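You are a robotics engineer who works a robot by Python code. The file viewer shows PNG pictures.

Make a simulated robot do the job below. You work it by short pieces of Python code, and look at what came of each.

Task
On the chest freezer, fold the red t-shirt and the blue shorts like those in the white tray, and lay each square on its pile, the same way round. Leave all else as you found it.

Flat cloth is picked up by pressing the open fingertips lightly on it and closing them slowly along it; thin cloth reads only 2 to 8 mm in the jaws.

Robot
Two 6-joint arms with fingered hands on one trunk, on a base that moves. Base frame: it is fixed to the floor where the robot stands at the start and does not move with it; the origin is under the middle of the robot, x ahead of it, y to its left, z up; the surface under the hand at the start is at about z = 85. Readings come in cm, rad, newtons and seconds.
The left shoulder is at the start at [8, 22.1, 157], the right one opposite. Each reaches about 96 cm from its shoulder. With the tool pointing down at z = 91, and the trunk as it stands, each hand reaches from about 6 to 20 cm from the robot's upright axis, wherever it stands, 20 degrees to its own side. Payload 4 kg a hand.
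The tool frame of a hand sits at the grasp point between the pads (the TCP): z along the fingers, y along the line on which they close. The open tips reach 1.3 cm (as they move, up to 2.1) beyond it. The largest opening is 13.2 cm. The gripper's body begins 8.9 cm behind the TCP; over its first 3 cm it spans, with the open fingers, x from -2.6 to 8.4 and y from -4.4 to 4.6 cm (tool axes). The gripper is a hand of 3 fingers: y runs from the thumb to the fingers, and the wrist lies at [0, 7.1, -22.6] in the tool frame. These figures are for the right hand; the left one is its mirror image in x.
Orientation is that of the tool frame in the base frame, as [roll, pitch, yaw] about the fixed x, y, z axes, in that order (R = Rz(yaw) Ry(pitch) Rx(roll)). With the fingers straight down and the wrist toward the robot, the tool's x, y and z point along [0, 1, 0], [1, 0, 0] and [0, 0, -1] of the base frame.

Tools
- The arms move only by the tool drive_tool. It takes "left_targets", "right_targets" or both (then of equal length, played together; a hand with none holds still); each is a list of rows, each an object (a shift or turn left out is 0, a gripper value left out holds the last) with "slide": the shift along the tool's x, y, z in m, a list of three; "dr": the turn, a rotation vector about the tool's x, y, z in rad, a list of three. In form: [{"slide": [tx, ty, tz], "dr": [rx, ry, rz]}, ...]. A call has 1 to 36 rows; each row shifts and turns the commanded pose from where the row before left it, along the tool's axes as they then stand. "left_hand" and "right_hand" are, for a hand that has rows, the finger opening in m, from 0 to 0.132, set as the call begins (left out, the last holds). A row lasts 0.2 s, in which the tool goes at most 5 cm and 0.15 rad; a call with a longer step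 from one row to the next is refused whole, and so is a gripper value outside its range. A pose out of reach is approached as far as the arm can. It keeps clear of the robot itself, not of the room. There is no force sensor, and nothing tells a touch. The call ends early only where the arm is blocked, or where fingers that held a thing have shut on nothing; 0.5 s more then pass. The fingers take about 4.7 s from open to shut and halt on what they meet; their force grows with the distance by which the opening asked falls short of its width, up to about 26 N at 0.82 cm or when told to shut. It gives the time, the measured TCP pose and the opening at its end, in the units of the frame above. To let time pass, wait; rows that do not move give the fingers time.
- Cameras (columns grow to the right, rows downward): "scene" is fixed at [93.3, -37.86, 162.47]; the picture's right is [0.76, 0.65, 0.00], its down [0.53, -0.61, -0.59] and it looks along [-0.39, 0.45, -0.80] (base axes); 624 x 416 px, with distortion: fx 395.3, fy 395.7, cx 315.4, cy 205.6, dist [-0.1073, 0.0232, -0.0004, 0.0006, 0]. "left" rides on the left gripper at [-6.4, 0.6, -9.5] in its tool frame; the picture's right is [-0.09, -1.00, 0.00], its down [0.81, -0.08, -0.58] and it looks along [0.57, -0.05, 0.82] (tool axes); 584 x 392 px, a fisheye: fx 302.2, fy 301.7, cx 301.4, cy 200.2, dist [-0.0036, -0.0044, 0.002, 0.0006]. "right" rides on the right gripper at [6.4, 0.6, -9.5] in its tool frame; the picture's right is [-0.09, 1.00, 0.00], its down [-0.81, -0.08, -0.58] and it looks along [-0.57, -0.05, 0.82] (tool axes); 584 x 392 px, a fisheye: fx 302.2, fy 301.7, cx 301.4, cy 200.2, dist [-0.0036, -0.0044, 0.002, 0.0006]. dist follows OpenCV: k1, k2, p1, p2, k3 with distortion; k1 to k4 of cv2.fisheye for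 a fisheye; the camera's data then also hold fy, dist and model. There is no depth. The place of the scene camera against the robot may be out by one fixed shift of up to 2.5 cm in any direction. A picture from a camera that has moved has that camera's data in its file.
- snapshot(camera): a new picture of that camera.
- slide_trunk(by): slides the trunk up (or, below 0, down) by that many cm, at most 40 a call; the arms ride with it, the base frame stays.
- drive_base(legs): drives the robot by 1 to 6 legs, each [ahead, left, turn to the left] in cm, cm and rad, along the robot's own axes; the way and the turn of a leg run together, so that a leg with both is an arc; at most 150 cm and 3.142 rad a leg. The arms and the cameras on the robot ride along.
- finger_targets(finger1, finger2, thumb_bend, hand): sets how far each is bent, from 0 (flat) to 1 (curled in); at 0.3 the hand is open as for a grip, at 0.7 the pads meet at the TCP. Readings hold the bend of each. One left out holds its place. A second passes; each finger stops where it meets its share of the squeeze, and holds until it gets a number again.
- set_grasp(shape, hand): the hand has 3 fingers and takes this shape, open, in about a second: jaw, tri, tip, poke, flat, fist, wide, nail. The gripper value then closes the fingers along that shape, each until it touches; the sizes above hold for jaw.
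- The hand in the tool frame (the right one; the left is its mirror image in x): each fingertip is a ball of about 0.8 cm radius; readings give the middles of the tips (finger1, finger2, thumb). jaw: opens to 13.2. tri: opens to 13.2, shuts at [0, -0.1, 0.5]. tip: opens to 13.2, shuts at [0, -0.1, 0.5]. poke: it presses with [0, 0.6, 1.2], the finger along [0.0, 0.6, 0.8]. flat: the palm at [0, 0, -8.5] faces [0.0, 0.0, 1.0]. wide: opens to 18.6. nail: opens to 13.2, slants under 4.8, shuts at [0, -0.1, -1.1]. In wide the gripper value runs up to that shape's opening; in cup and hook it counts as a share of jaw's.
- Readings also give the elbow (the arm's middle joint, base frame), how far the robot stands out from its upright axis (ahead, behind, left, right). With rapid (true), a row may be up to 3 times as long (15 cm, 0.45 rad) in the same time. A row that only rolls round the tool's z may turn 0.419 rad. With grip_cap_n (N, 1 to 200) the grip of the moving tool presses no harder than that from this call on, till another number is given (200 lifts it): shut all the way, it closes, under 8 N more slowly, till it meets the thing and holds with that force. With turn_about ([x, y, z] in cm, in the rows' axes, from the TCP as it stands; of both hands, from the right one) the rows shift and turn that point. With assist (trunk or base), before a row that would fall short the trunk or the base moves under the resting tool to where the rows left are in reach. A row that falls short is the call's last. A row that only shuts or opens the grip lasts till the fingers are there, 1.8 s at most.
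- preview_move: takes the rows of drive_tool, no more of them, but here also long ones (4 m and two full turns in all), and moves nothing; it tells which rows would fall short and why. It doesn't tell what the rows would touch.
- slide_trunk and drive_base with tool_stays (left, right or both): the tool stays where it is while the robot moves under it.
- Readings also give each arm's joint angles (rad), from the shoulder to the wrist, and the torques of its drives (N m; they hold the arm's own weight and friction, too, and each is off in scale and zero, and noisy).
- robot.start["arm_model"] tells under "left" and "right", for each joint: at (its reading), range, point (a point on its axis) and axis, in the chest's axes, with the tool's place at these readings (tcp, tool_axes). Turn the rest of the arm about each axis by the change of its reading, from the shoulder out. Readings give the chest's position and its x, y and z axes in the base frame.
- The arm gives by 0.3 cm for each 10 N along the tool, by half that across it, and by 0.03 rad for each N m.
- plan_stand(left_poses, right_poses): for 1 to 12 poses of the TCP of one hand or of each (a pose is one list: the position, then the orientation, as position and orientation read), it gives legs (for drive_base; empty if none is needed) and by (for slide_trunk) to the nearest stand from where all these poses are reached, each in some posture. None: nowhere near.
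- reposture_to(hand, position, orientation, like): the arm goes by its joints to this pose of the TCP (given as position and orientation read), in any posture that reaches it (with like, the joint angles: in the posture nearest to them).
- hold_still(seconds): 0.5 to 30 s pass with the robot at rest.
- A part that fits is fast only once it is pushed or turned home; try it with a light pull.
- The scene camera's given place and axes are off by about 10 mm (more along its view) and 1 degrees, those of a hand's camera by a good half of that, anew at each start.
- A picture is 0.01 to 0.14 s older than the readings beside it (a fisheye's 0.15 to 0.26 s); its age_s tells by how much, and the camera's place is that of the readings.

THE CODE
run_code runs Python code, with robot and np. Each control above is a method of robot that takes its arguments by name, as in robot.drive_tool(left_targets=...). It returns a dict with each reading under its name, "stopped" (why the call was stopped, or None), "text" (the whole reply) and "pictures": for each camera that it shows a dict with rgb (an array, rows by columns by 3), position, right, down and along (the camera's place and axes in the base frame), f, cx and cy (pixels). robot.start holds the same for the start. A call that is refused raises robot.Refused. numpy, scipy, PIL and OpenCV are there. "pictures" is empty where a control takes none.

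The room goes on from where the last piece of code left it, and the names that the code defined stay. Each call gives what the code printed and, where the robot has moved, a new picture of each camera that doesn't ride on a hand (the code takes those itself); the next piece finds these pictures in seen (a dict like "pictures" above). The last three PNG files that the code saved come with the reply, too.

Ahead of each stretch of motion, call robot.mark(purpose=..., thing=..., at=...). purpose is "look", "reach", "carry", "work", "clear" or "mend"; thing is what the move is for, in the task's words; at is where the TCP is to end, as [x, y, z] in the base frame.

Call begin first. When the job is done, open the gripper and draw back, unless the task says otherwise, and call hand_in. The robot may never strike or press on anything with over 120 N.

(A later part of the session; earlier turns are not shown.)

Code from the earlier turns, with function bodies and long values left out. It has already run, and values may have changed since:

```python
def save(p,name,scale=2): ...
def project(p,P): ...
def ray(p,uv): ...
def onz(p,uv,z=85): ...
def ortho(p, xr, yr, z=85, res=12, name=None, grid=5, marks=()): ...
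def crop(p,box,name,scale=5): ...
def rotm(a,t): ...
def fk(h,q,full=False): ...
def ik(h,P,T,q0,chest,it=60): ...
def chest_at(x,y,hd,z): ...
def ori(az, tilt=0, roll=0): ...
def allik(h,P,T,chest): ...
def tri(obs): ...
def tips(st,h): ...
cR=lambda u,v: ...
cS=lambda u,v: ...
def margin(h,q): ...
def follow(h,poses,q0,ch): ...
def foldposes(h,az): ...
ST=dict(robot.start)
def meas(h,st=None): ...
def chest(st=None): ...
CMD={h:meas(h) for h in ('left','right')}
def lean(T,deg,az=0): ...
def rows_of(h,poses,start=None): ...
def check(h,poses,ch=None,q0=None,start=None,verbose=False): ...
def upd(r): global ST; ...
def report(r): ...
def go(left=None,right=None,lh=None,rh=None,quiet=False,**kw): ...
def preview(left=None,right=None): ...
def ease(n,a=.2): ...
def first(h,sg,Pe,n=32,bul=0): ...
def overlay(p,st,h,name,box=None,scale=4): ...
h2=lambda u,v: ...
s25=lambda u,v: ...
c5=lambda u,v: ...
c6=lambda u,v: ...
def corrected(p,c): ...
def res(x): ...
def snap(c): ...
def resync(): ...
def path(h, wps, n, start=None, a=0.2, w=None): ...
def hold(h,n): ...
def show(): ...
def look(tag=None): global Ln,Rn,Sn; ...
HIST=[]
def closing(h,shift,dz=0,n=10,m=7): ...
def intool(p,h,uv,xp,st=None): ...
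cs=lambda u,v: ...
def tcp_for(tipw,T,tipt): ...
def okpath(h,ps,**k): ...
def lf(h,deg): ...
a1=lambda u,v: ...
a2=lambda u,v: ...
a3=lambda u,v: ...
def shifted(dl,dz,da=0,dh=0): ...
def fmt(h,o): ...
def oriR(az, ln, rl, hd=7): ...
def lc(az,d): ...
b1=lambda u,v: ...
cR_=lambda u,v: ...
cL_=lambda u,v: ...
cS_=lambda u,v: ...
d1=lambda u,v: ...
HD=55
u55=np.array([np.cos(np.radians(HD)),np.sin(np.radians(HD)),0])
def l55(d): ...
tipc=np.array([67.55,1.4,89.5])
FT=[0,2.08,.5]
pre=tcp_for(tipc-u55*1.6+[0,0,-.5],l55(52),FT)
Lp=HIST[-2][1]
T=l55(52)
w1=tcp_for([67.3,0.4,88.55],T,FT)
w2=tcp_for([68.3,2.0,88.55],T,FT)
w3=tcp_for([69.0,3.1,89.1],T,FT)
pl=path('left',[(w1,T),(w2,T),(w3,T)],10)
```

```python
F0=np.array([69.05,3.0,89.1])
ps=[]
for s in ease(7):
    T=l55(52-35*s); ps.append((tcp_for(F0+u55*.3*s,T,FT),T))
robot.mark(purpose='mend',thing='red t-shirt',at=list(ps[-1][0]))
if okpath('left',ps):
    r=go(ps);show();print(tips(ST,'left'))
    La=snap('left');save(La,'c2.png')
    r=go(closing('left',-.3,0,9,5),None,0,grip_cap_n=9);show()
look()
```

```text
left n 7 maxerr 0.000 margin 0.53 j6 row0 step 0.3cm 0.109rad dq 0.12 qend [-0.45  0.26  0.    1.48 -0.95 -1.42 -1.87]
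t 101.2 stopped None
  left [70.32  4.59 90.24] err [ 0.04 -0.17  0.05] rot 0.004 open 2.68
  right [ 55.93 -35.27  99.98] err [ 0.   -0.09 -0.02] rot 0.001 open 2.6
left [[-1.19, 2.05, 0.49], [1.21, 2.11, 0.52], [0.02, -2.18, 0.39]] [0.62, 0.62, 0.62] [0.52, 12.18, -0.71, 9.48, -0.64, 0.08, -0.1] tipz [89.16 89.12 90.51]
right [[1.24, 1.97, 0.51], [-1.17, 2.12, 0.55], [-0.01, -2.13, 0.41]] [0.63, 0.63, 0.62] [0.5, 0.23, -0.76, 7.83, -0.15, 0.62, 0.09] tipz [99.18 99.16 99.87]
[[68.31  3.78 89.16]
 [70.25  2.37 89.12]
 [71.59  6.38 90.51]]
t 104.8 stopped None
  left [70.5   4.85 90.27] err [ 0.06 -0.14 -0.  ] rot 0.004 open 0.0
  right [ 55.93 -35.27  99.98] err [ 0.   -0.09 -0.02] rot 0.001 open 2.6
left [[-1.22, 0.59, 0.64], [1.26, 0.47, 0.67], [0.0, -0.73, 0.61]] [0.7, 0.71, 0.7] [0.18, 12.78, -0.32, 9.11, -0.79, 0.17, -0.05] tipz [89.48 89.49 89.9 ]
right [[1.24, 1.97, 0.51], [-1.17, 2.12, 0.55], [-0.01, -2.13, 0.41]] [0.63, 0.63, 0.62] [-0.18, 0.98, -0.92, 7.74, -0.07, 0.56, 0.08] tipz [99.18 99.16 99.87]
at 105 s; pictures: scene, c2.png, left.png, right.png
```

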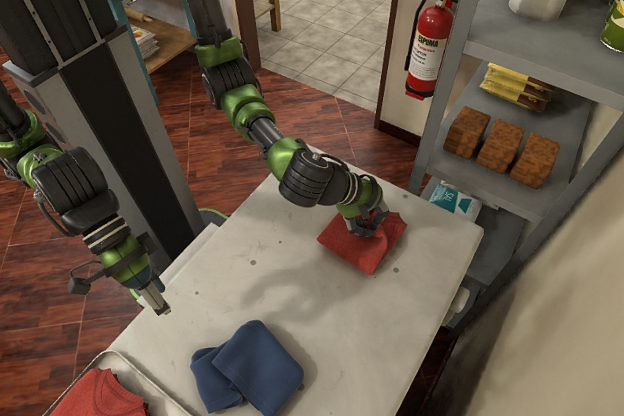

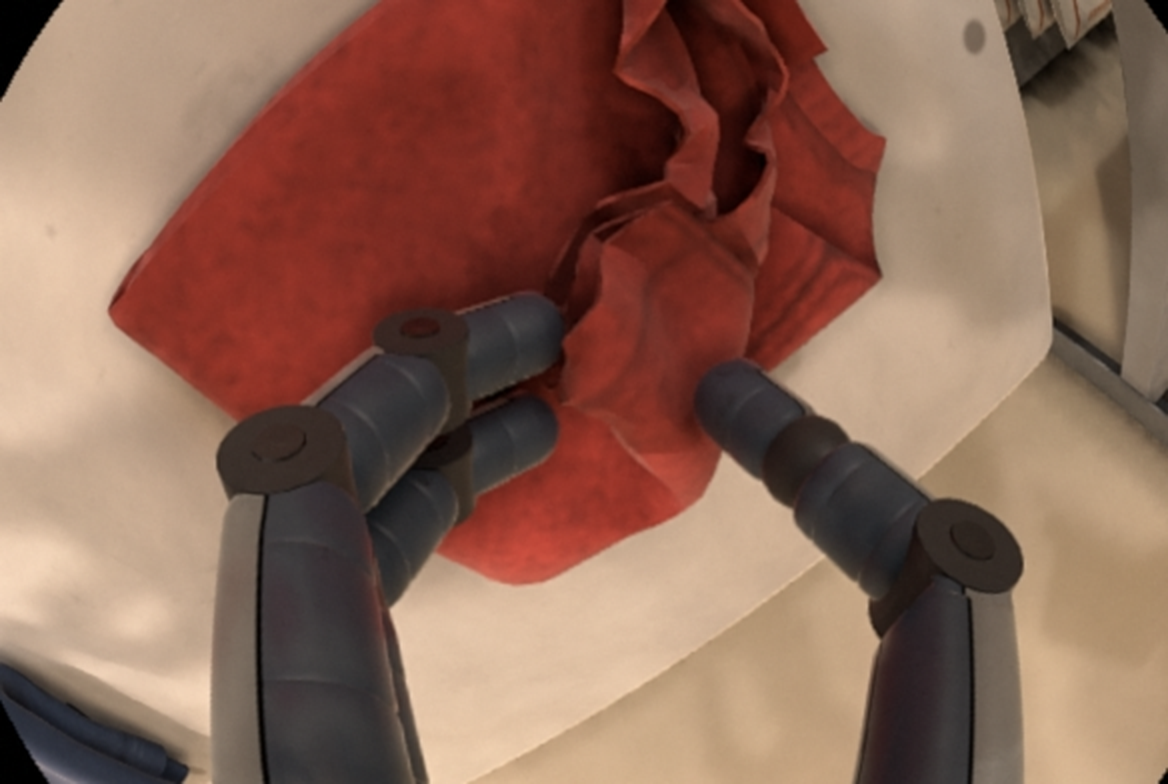

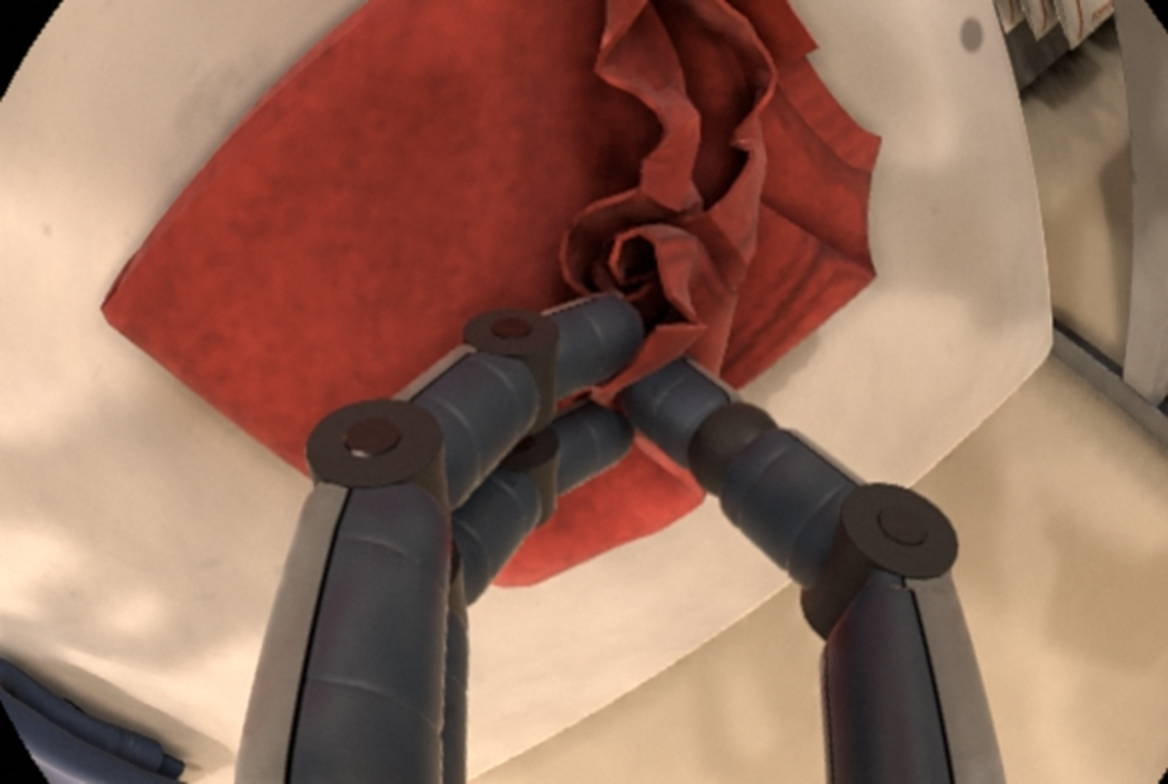

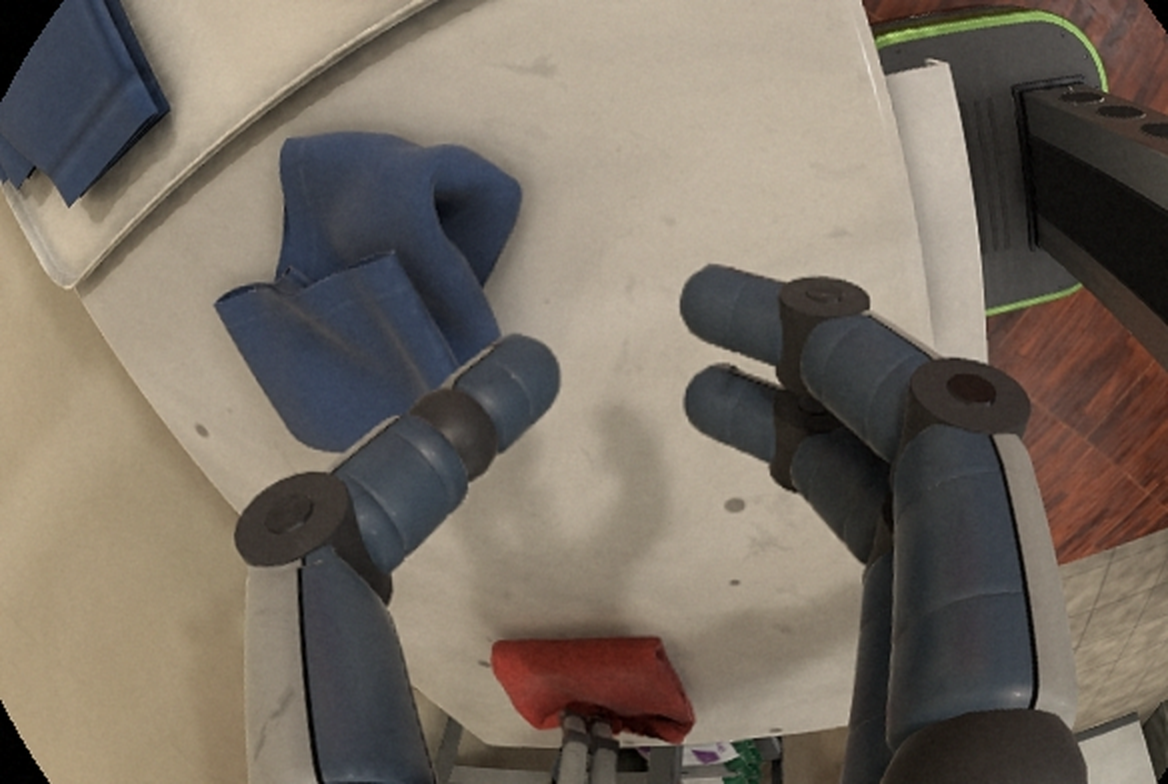

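```python
def l65(d): return lean(ori(-117),d,63)
pl=path('left',[([71.6,6.3,92.6],l55(5)),([73.4,9.6,92.3],l65(-12)),([74.4,12.2,88.9],l65(-27))],16)
robot.mark(purpose='mend',thing='red t-shirt',at=[74.4,12.2,88.9])
if okpath('left',pl): r=go(pl);show()
look();crop(Sn,(300,175,420,295),'c1.png',9)
```

```text
left n 16 maxerr 0.000 margin 0.44 j6 row9 step 1.1cm 0.062rad dq 0.08 qend [-0.01  0.62  0.    0.98 -0.19 -1.48 -2.16]
t 108.8 stopped None
  left [74.46 12.13 88.87] err [ 0.06 -0.07 -0.03] rot 0.003 open 0.0
  right [ 55.92 -35.23  99.99] err [-0.01 -0.05 -0.01] rot 0.000 open 2.6
left [[-1.22, 0.59, 0.64], [1.26, 0.47, 0.67], [0.03, -0.76, 0.58]] [0.7, 0.71, 0.7] [0.48, 18.48, -0.14, 8.74, -0.05, -0.14, -0.11] tipz [88.57 88.48 88.01]
right [[1.24, 1.97, 0.51], [-1.17, 2.12, 0.55], [-0.01, -2.13, 0.41]] [0.63, 0.63, 0.62] [0.75, 1.09, -1.57, 7.55, -0.06, 0.64, 0.12] tipz [99.19 99.17 99.88]
at 110 s; pictures: scene, left.png, right.png, c1.png
```

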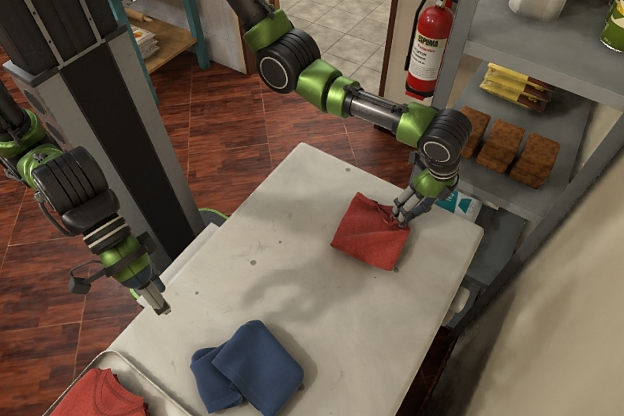

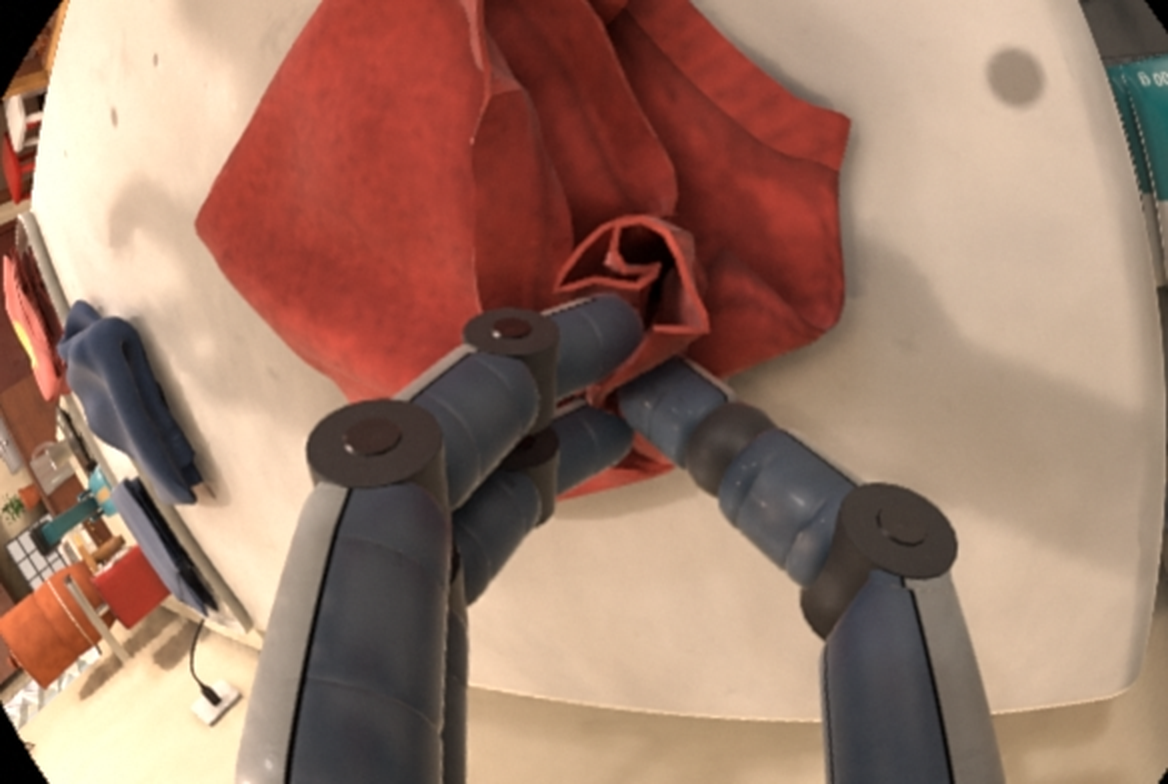

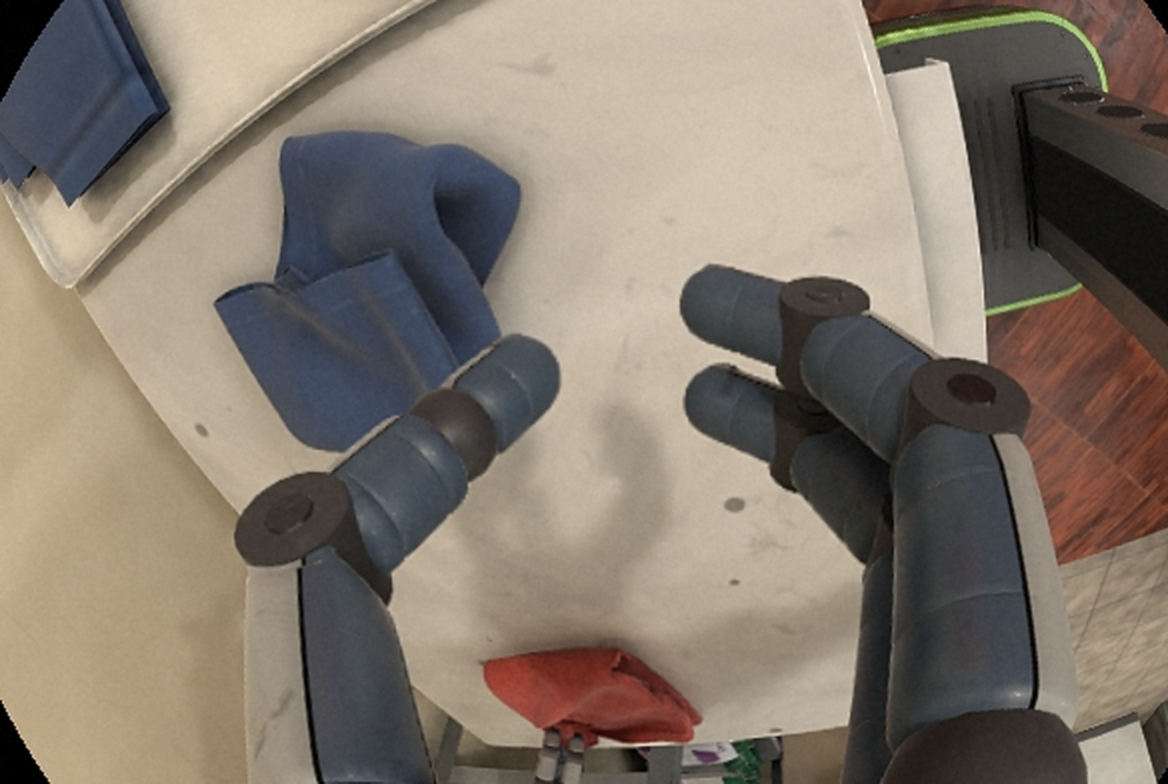

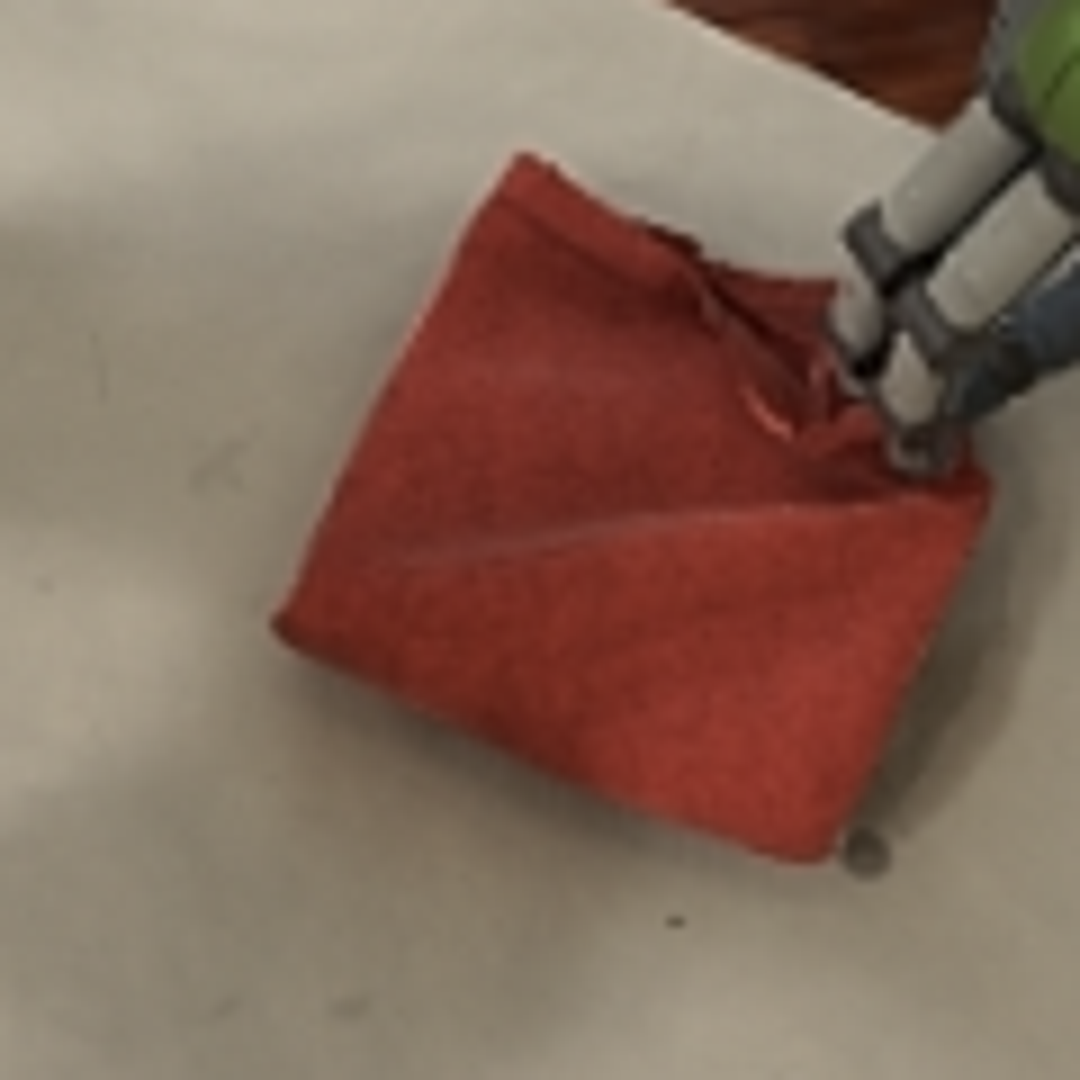

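```python
P,T=CMD['left']
a=[(P+T[:,1]*1.0*min(1,(i+1)/4)+np.array([-.2,1.2,0])*(i+1)/6,T) for i in range(6)]
a+=path('left',[(a[-1][0]+[-.6,2.0,.6],T),(a[-1][0]+[-2.5,2.4,4.5],l65(-18))],8,start=a[-1])
robot.mark(purpose='clear',thing='red t-shirt',at=list(a[-1][0]))
if okpath('left',a): r=go(a,None,2.8,grip_cap_n=200);show()
look();crop(Sn,(300,175,420,295),'c1.png',9)
```

```text
left n 14 maxerr 0.000 margin 0.37 j6 row13 step 1.2cm 0.037rad dq 0.07 qend [-0.01  0.48  0.    1.38 -0.32 -1.63 -2.22]
t 113.0 stopped None
  left [71.31 14.98 93.82] err [ 0.01 -0.03 -0.03] rot 0.003 open 2.89
  right [ 55.92 -35.23  99.99] err [-0.01 -0.05 -0.01] rot 0.000 open 2.6
left [[-1.08, 2.14, 0.52], [1.14, 2.13, 0.53], [-0.05, -2.32, 0.4]] [0.61, 0.61, 0.61] [0.11, 15.76, -0.47, 8.93, -0.36, -0.05, -0.13] tipz [93.99 93.97 92.73]
right [[1.24, 1.97, 0.51], [-1.17, 2.12, 0.55], [-0.01, -2.13, 0.41]] [0.63, 0.63, 0.62] [0.85, 0.8, -1.58, 7.66, -0.02, 0.74, 0.15] tipz [99.19 99.17 99.88]
at 113 s; pictures: scene, left.png, right.png, c1.png
```

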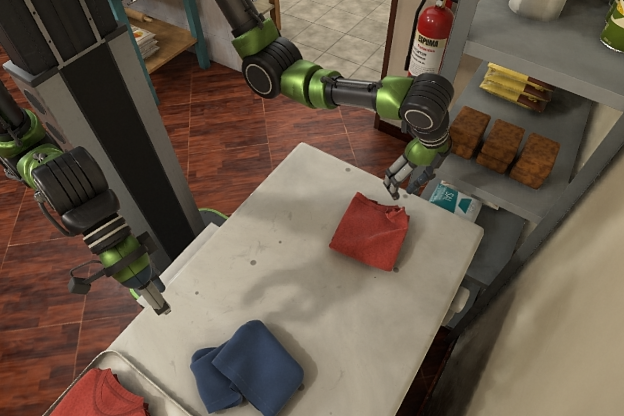

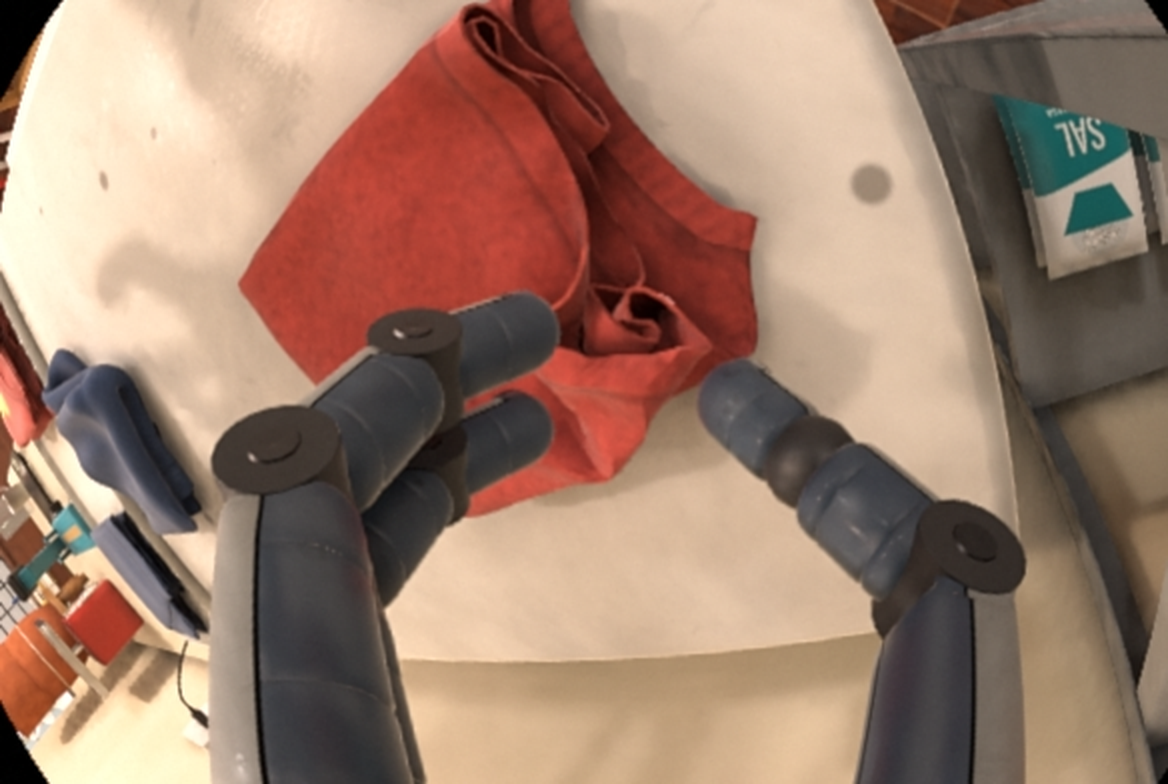

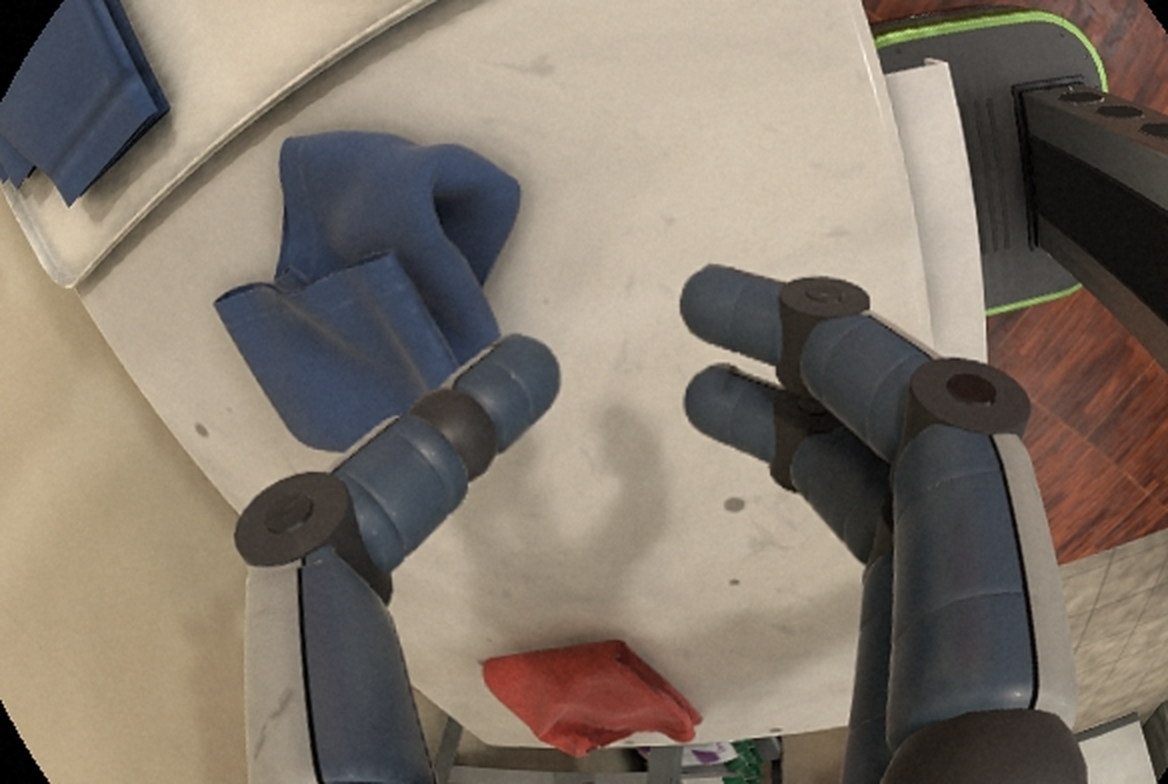

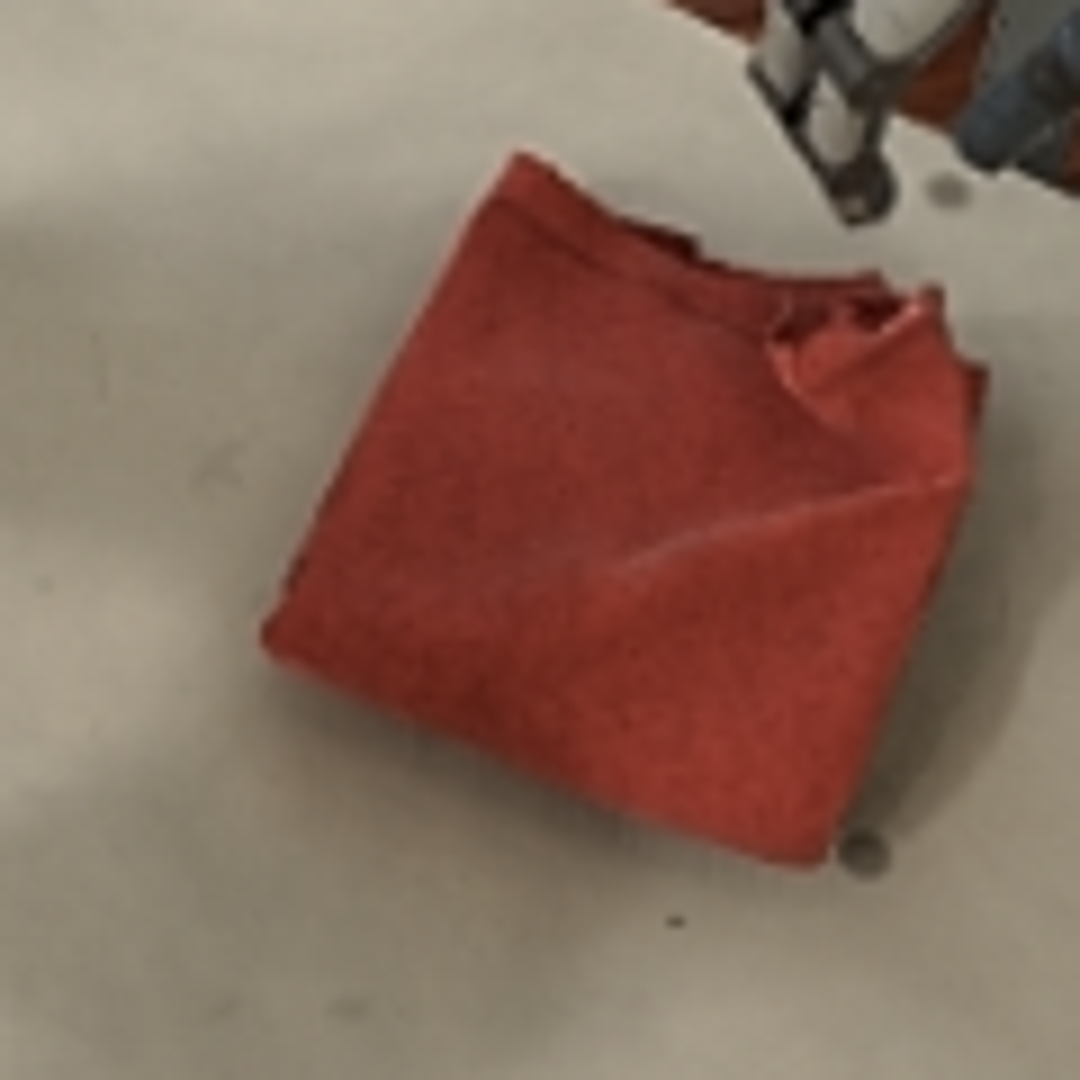

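```python
print('curl tip',tri([(Sn,d1(770,345)),(Ln,h2(535,378))]))
print('curl top',tri([(Sn,d1(932,290)),(Ln,h2(712,347))]))
print('kink',tri([(Sn,d1(965,480)),(Ln,h2(607,480))]))
print('near hem corner',tri([(Sn,d1(520,152)),(Ln,h2(468,6))]))
print('near fold end',tri([(Sn,d1(263,640)),(Ln,h2(239,285)),(Rn,h2(620,641))]))
print('collar far',tri([(Sn,d1(880,275)),(Ln,h2(756,216))]))
print('shoulder far',tri([(Sn,d1(988,370)),(Ln,h2(757,352))]))
ortho(Sn,(52,88),(-10,24),86.3,28,'o1.png');crop(Rn,(235,305,360,392),'c2.png',10)
```

```text
curl tip (array([71.45, 10.38, 89.83]), [3.1, 12.0])
curl top (array([72.67, 15.27, 88.27]), [1.0, 4.1])
kink (array([76.5 , 10.74, 88.67]), [0.7, 2.4])
near hem corner (array([61.69, 12.14, 87.81]), [0.4, 1.5])
near fold end (array([65.63, -3.35, 86.71]), [2.1, 5.5, 4.2])
collar far (array([70.28, 17.08, 84.9 ]), [0.2, 0.8])
shoulder far (array([74.38, 15.97, 85.62]), [0.7, 2.4])
at 113 s; pictures: o1.png, c2.png
```

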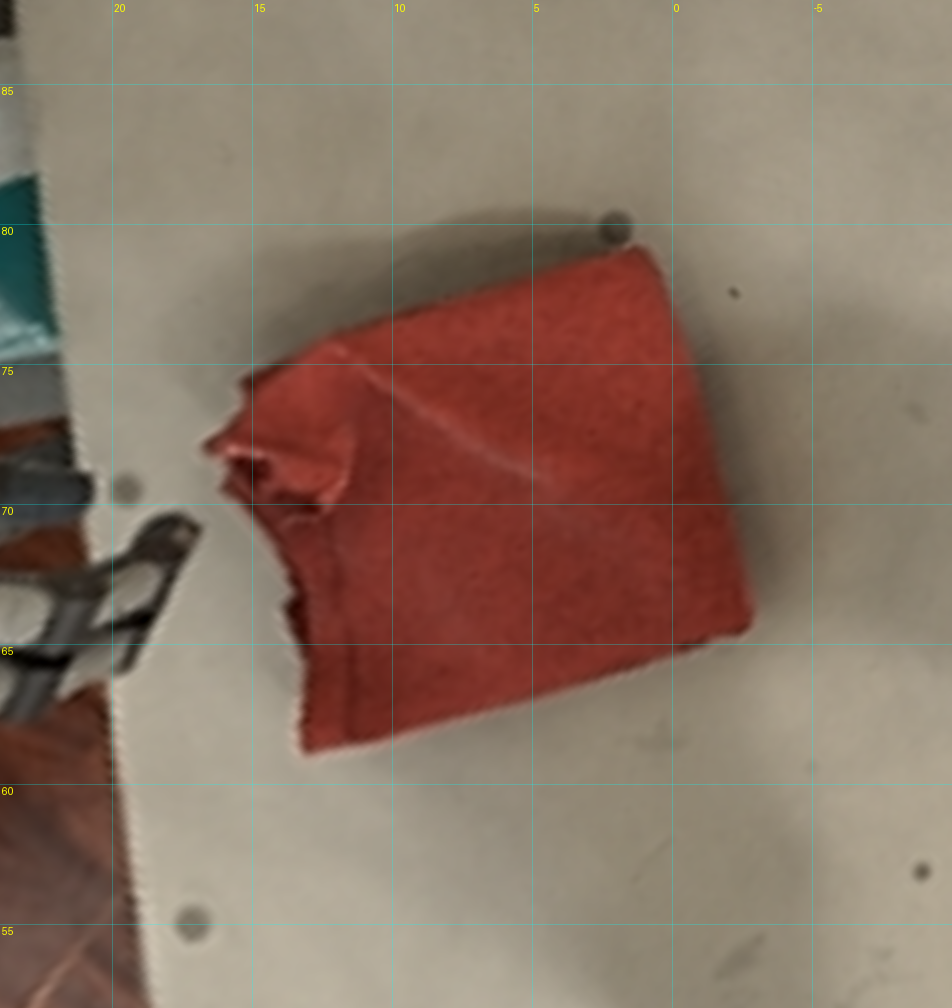

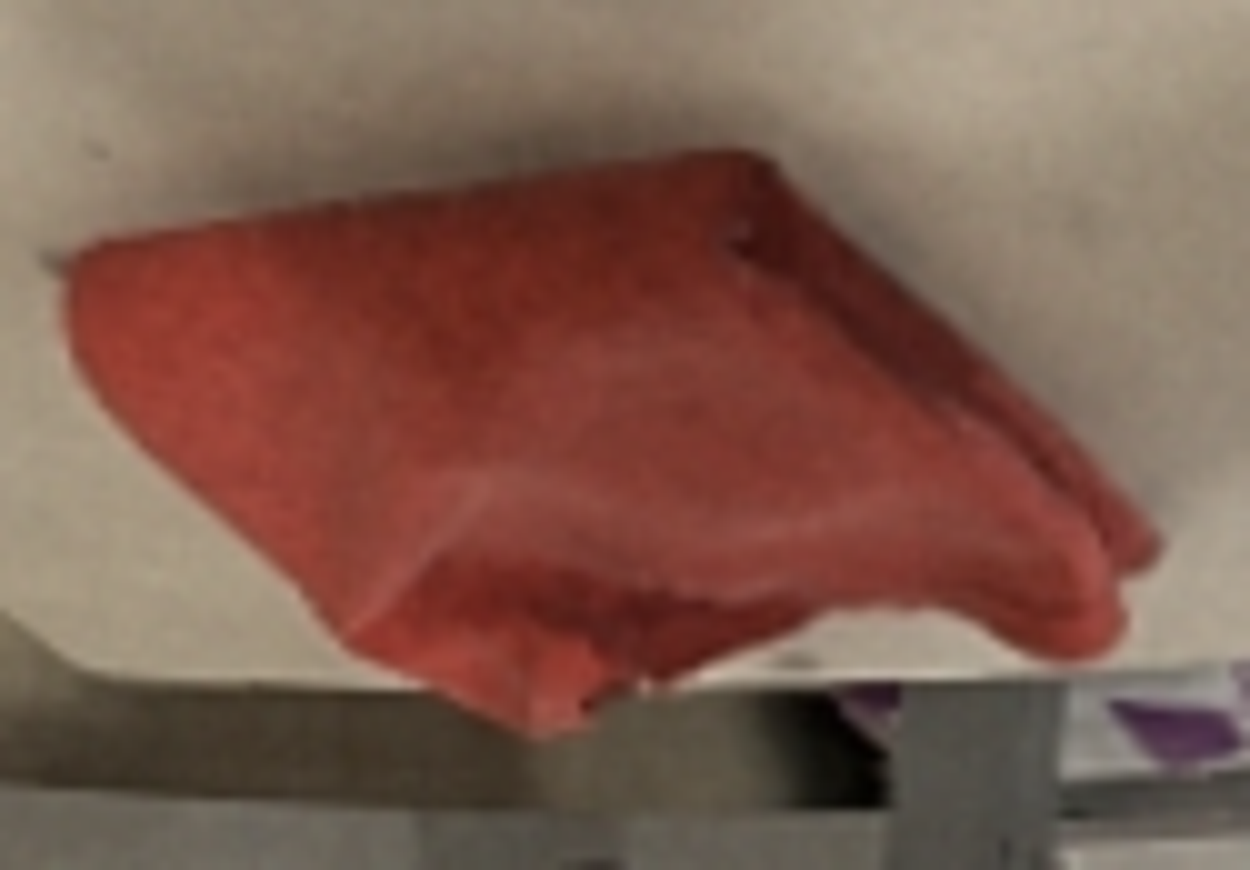

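```python
def l45(d): return lean(ori(-138),d,42)
FT=[0,2.15,.52]
T=l45(42)
w=[tcp_for(p,T,FT) for p in ([69.6,8.6,91.5],[70.2,9.3,89.9],[72.3,12.2,88.6],[72.9,13.0,86.75])]
pl=path('left',[([70.5,11,95],l45(15)),(w[0],T),(w[1],T),(w[2],T),(w[3],T)],26,a=.1,w=[7,6,1.8,4,3.2])
robot.mark(purpose='work',thing='red t-shirt',at=list(w[3]))
if okpath('left',pl): r=go(pl);show()
look();crop(Sn,(300,175,420,295),'c1.png',9)
```

```text
left n 26 maxerr 0.000 margin 0.38 j6 row0 step 1.1cm 0.091rad dq 0.11 qend [-0.33  0.12  0.    1.4  -1.44 -0.93 -1.61]
t 118.9 stopped None
  left [73.89 13.71 88.54] err [ 0.06 -0.13 -0.04] rot 0.003 open 2.89
  right [ 55.92 -35.26  99.98] err [-0.01 -0.08 -0.02] rot 0.001 open 2.6
left [[-1.08, 2.14, 0.52], [1.14, 2.13, 0.53], [-0.05, -2.32, 0.4]] [0.61, 0.62, 0.61] [0.45, 10.75, -0.51, 8.63, -0.66, 0.05, -0.12] tipz [86.72 86.72 89.79]
right [[1.24, 1.97, 0.51], [-1.17, 2.12, 0.55], [-0.01, -2.13, 0.41]] [0.63, 0.63, 0.62] [0.22, 0.34, -0.78, 7.41, -0.06, 0.68, 0.06] tipz [99.18 99.16 99.87]
at 119 s; pictures: scene, left.png, right.png, c1.png
```

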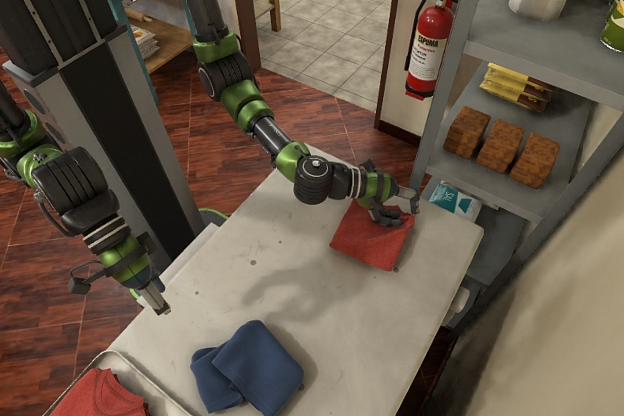

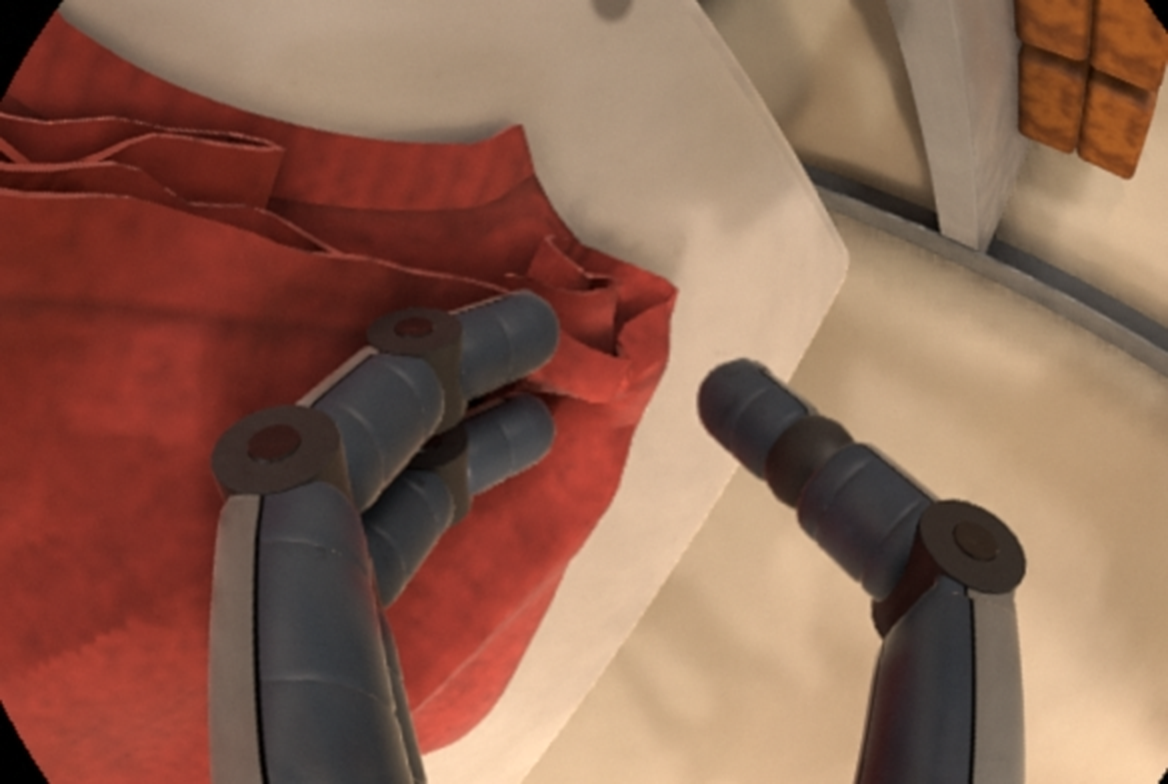

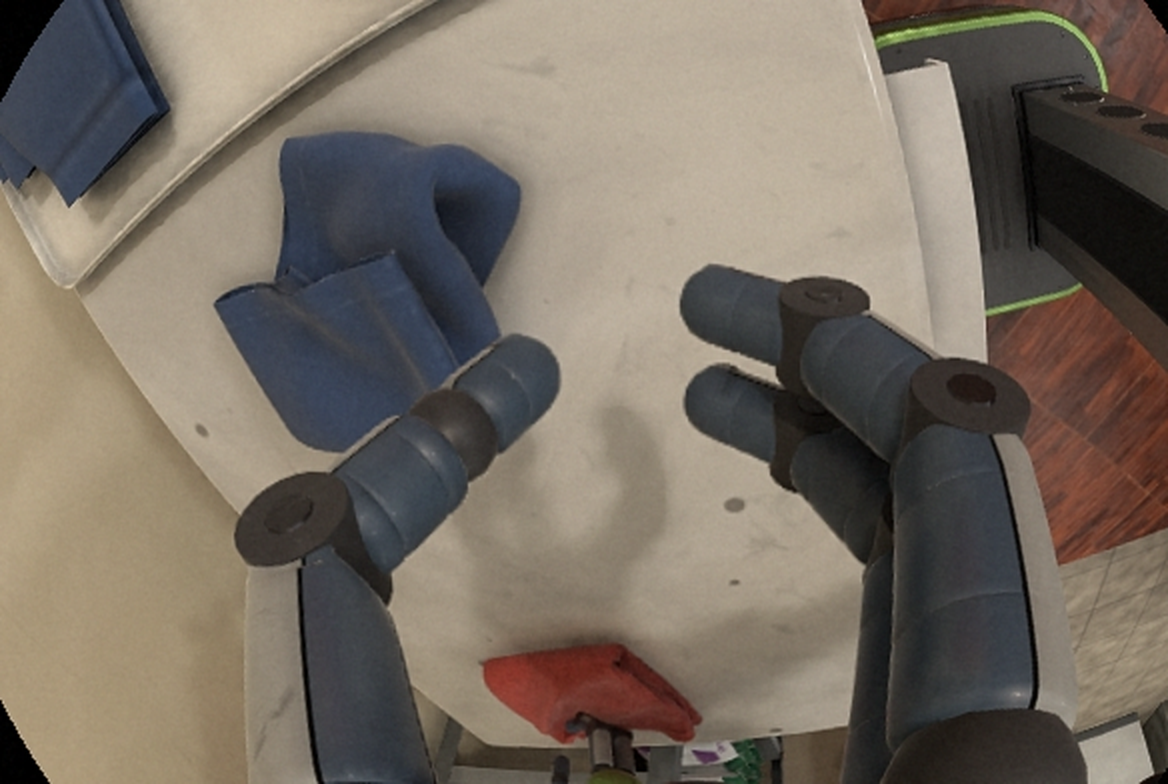

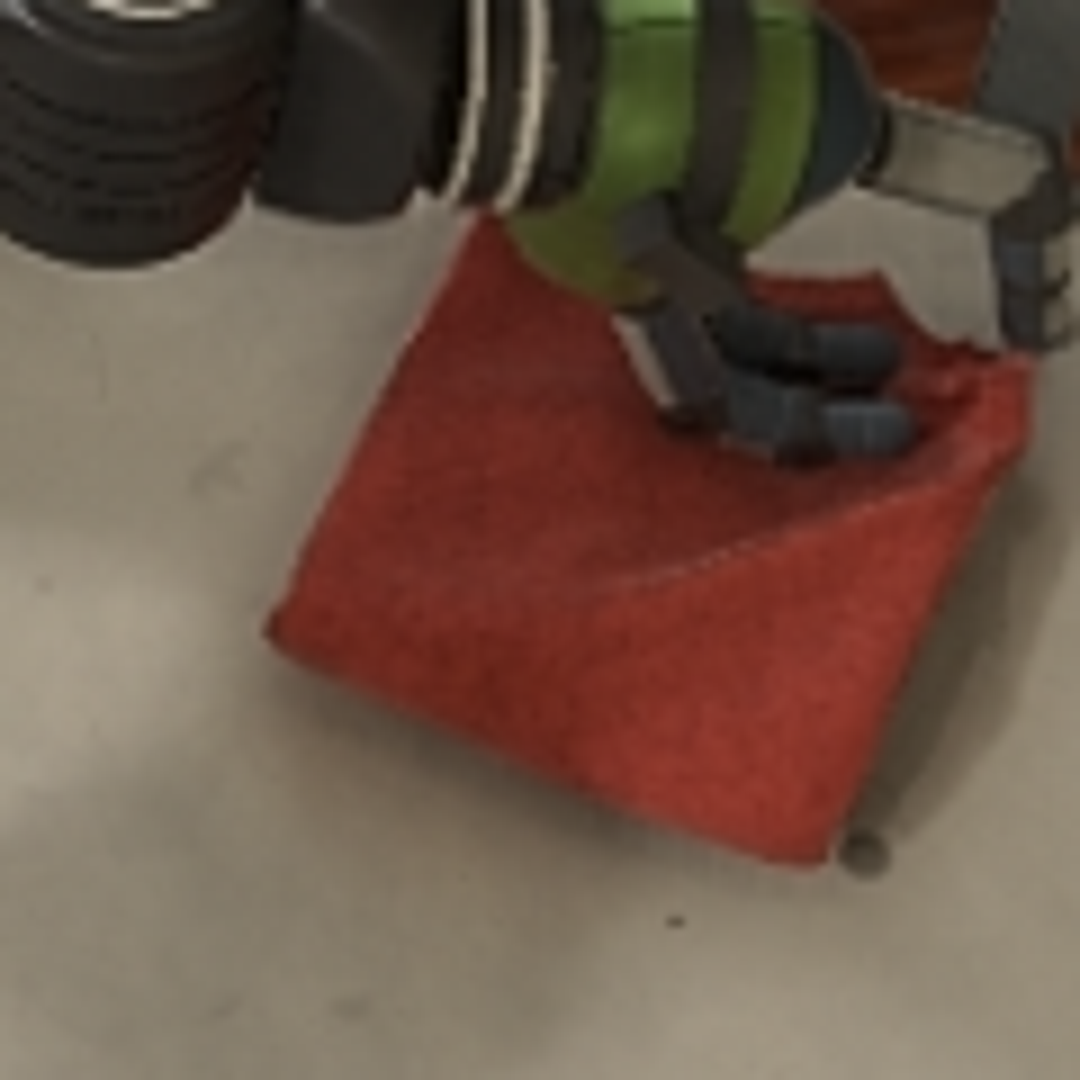

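```python
def edge_paths(rl,rr,yl=10.0,yr=-1.0,n=24):
    TL_=oriR(-161,8,rl,16);TR_=oriR(196,8,rr,16)
    xl=65.5-(yl+3)*.265; xr=65.5-(yr+3)*.265
    gl=tcp_for([xl-1.1,yl-.3,89.5],TL_,[0,2.85,.5]);gr=tcp_for([xr-1.1,yr-.3,89.5],TR_,[0,2.85,.5])
    P,T=CMD['left']
    pl=path('left',[(P+[0,0,3],T),([67,12.5,94],oriR(-152,18,-4,25)),(gl,TL_)],n,w=[3,9,8])
    pr=path('right',[([60,-18,98],oriR(182,8,8,16)),(gr,TR_)],n,w=[12,10])
    return pl,pr
for rl,rr in ((0,0),(-6,6),(-8,13)):
    pl,pr=edge_paths(rl,rr);print(rl,rr);check('left',pl);check('right',pr);preview(pl,pr)
```

```text
0 0
left n 24 maxerr 0.000 margin 0.26 j7 row23 step 1.1cm 0.058rad dq 0.11 qend [-0.16 -0.03  0.    1.89 -0.3  -1.08 -2.74]
right n 24 maxerr 0.000 margin -0.14 j4 row0 step 2.4cm 0.034rad dq 0.08 qend [-0.63  0.23  0.    1.58 -0.4  -1.07 -2.61]
every row is in reach
left fingertips at the last pose, as now bent (base frame): [[61.2, 10.9, 89.5], [62.0, 8.6, 89.5], [65.8, 11.2, 90.2]]
right fingertips at the last pose, as now bent (base frame): [[65.0, -2.3, 89.6], [64.3, 0.0, 89.6], [68.7, 0.0, 90.3]]
-6 6
left n 24 maxerr 0.000 margin 0.24 j7 row23 step 1.1cm 0.058rad dq 0.11 qend [-0.1  -0.04  0.    1.91 -0.17 -1.04 -2.77]
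right n 24 maxerr 0.000 margin -0.14 j4 row0 step 2.4cm 0.029rad dq 0.08 qend [-0.58  0.2   0.    1.61 -0.29 -1.02 -2.62]
every row is in reach
left fingertips at the last pose, as now bent (base frame): [[61.2, 10.9, 89.4], [62.0, 8.6, 89.6], [65.8, 11.3, 90.2]]
right fingertips at the last pose, as now bent (base frame): [[65.0, -2.3, 89.5], [64.4, 0.0, 89.7], [68.7, -0.1, 90.3]]
-8 13
left n 24 maxerr 0.000 margin 0.23 j7 row23 step 1.1cm 0.058rad dq 0.11 qend [-0.08 -0.05  0.    1.91 -0.13 -1.03 -2.78]
right n 24 maxerr 0.000 margin -0.14 j4 row0 step 2.4cm 0.028rad dq 0.08 qend [-0.52  0.17  0.    1.64 -0.16 -0.97 -2.63]
every row is in reach
left fingertips at the last pose, as now bent (base frame): [[61.2, 10.9, 89.3], [62.0, 8.7, 89.7], [65.8, 11.3, 90.2]]
right fingertips at the last pose, as now bent (base frame): [[65.0, -2.3, 89.3], [64.4, -0.1, 89.9], [68.7, -0.2, 90.3]]
at 119 s; pictures: scene
```

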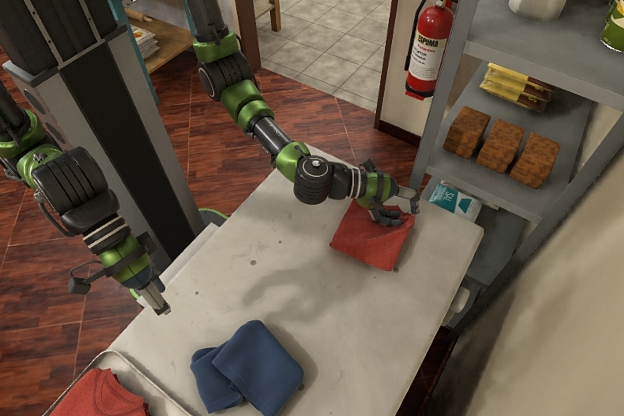

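```python
pl,pr=edge_paths(-6,9,10.2,-1.0)
robot.mark(purpose='reach',thing='red t-shirt',at=list(pr[-1][0]))
if okpath('left',pl) and okpath('right',pr):
    r=go(pl,pr,4.0,4.0);show()
look();crop(Sn,(230,80,450,300),'c1.png',5)
```

```text
left n 24 maxerr 0.000 margin 0.23 j7 row23 step 1.1cm 0.058rad dq 0.11 qend [-0.1  -0.05  0.    1.91 -0.17 -1.04 -2.77]
right n 24 maxerr 0.000 margin -0.14 j4 row0 step 2.4cm 0.028rad dq 0.08 qend [-0.56  0.19  0.    1.62 -0.24 -1.   -2.62]
t 124.7 stopped None
  left [63.51 10.82 90.31] err [ 0.03 -0.07 -0.06] rot 0.005 open 4.03
  right [66.54 -0.72 90.41] err [-0.01 -0.04  0.03] rot 0.002 open 4.11
left [[-1.22, 2.77, 0.56], [1.26, 2.73, 0.46], [0.05, -2.88, 0.36]] [0.58, 0.58, 0.58] [-0.1, 7.94, -0.7, 9.63, -0.2, 0.56, 0.01] tipz [89.25 89.64 90.35]
right [[1.2, 2.88, 0.54], [-1.18, 2.83, 0.55], [0.07, -2.9, 0.49]] [0.58, 0.58, 0.57] [0.81, 10.2, -1.53, 7.83, 0.02, 0.74, 0.13] tipz [89.3  89.67 90.32]
at 125 s; pictures: scene, left.png, right.png, c1.png
```

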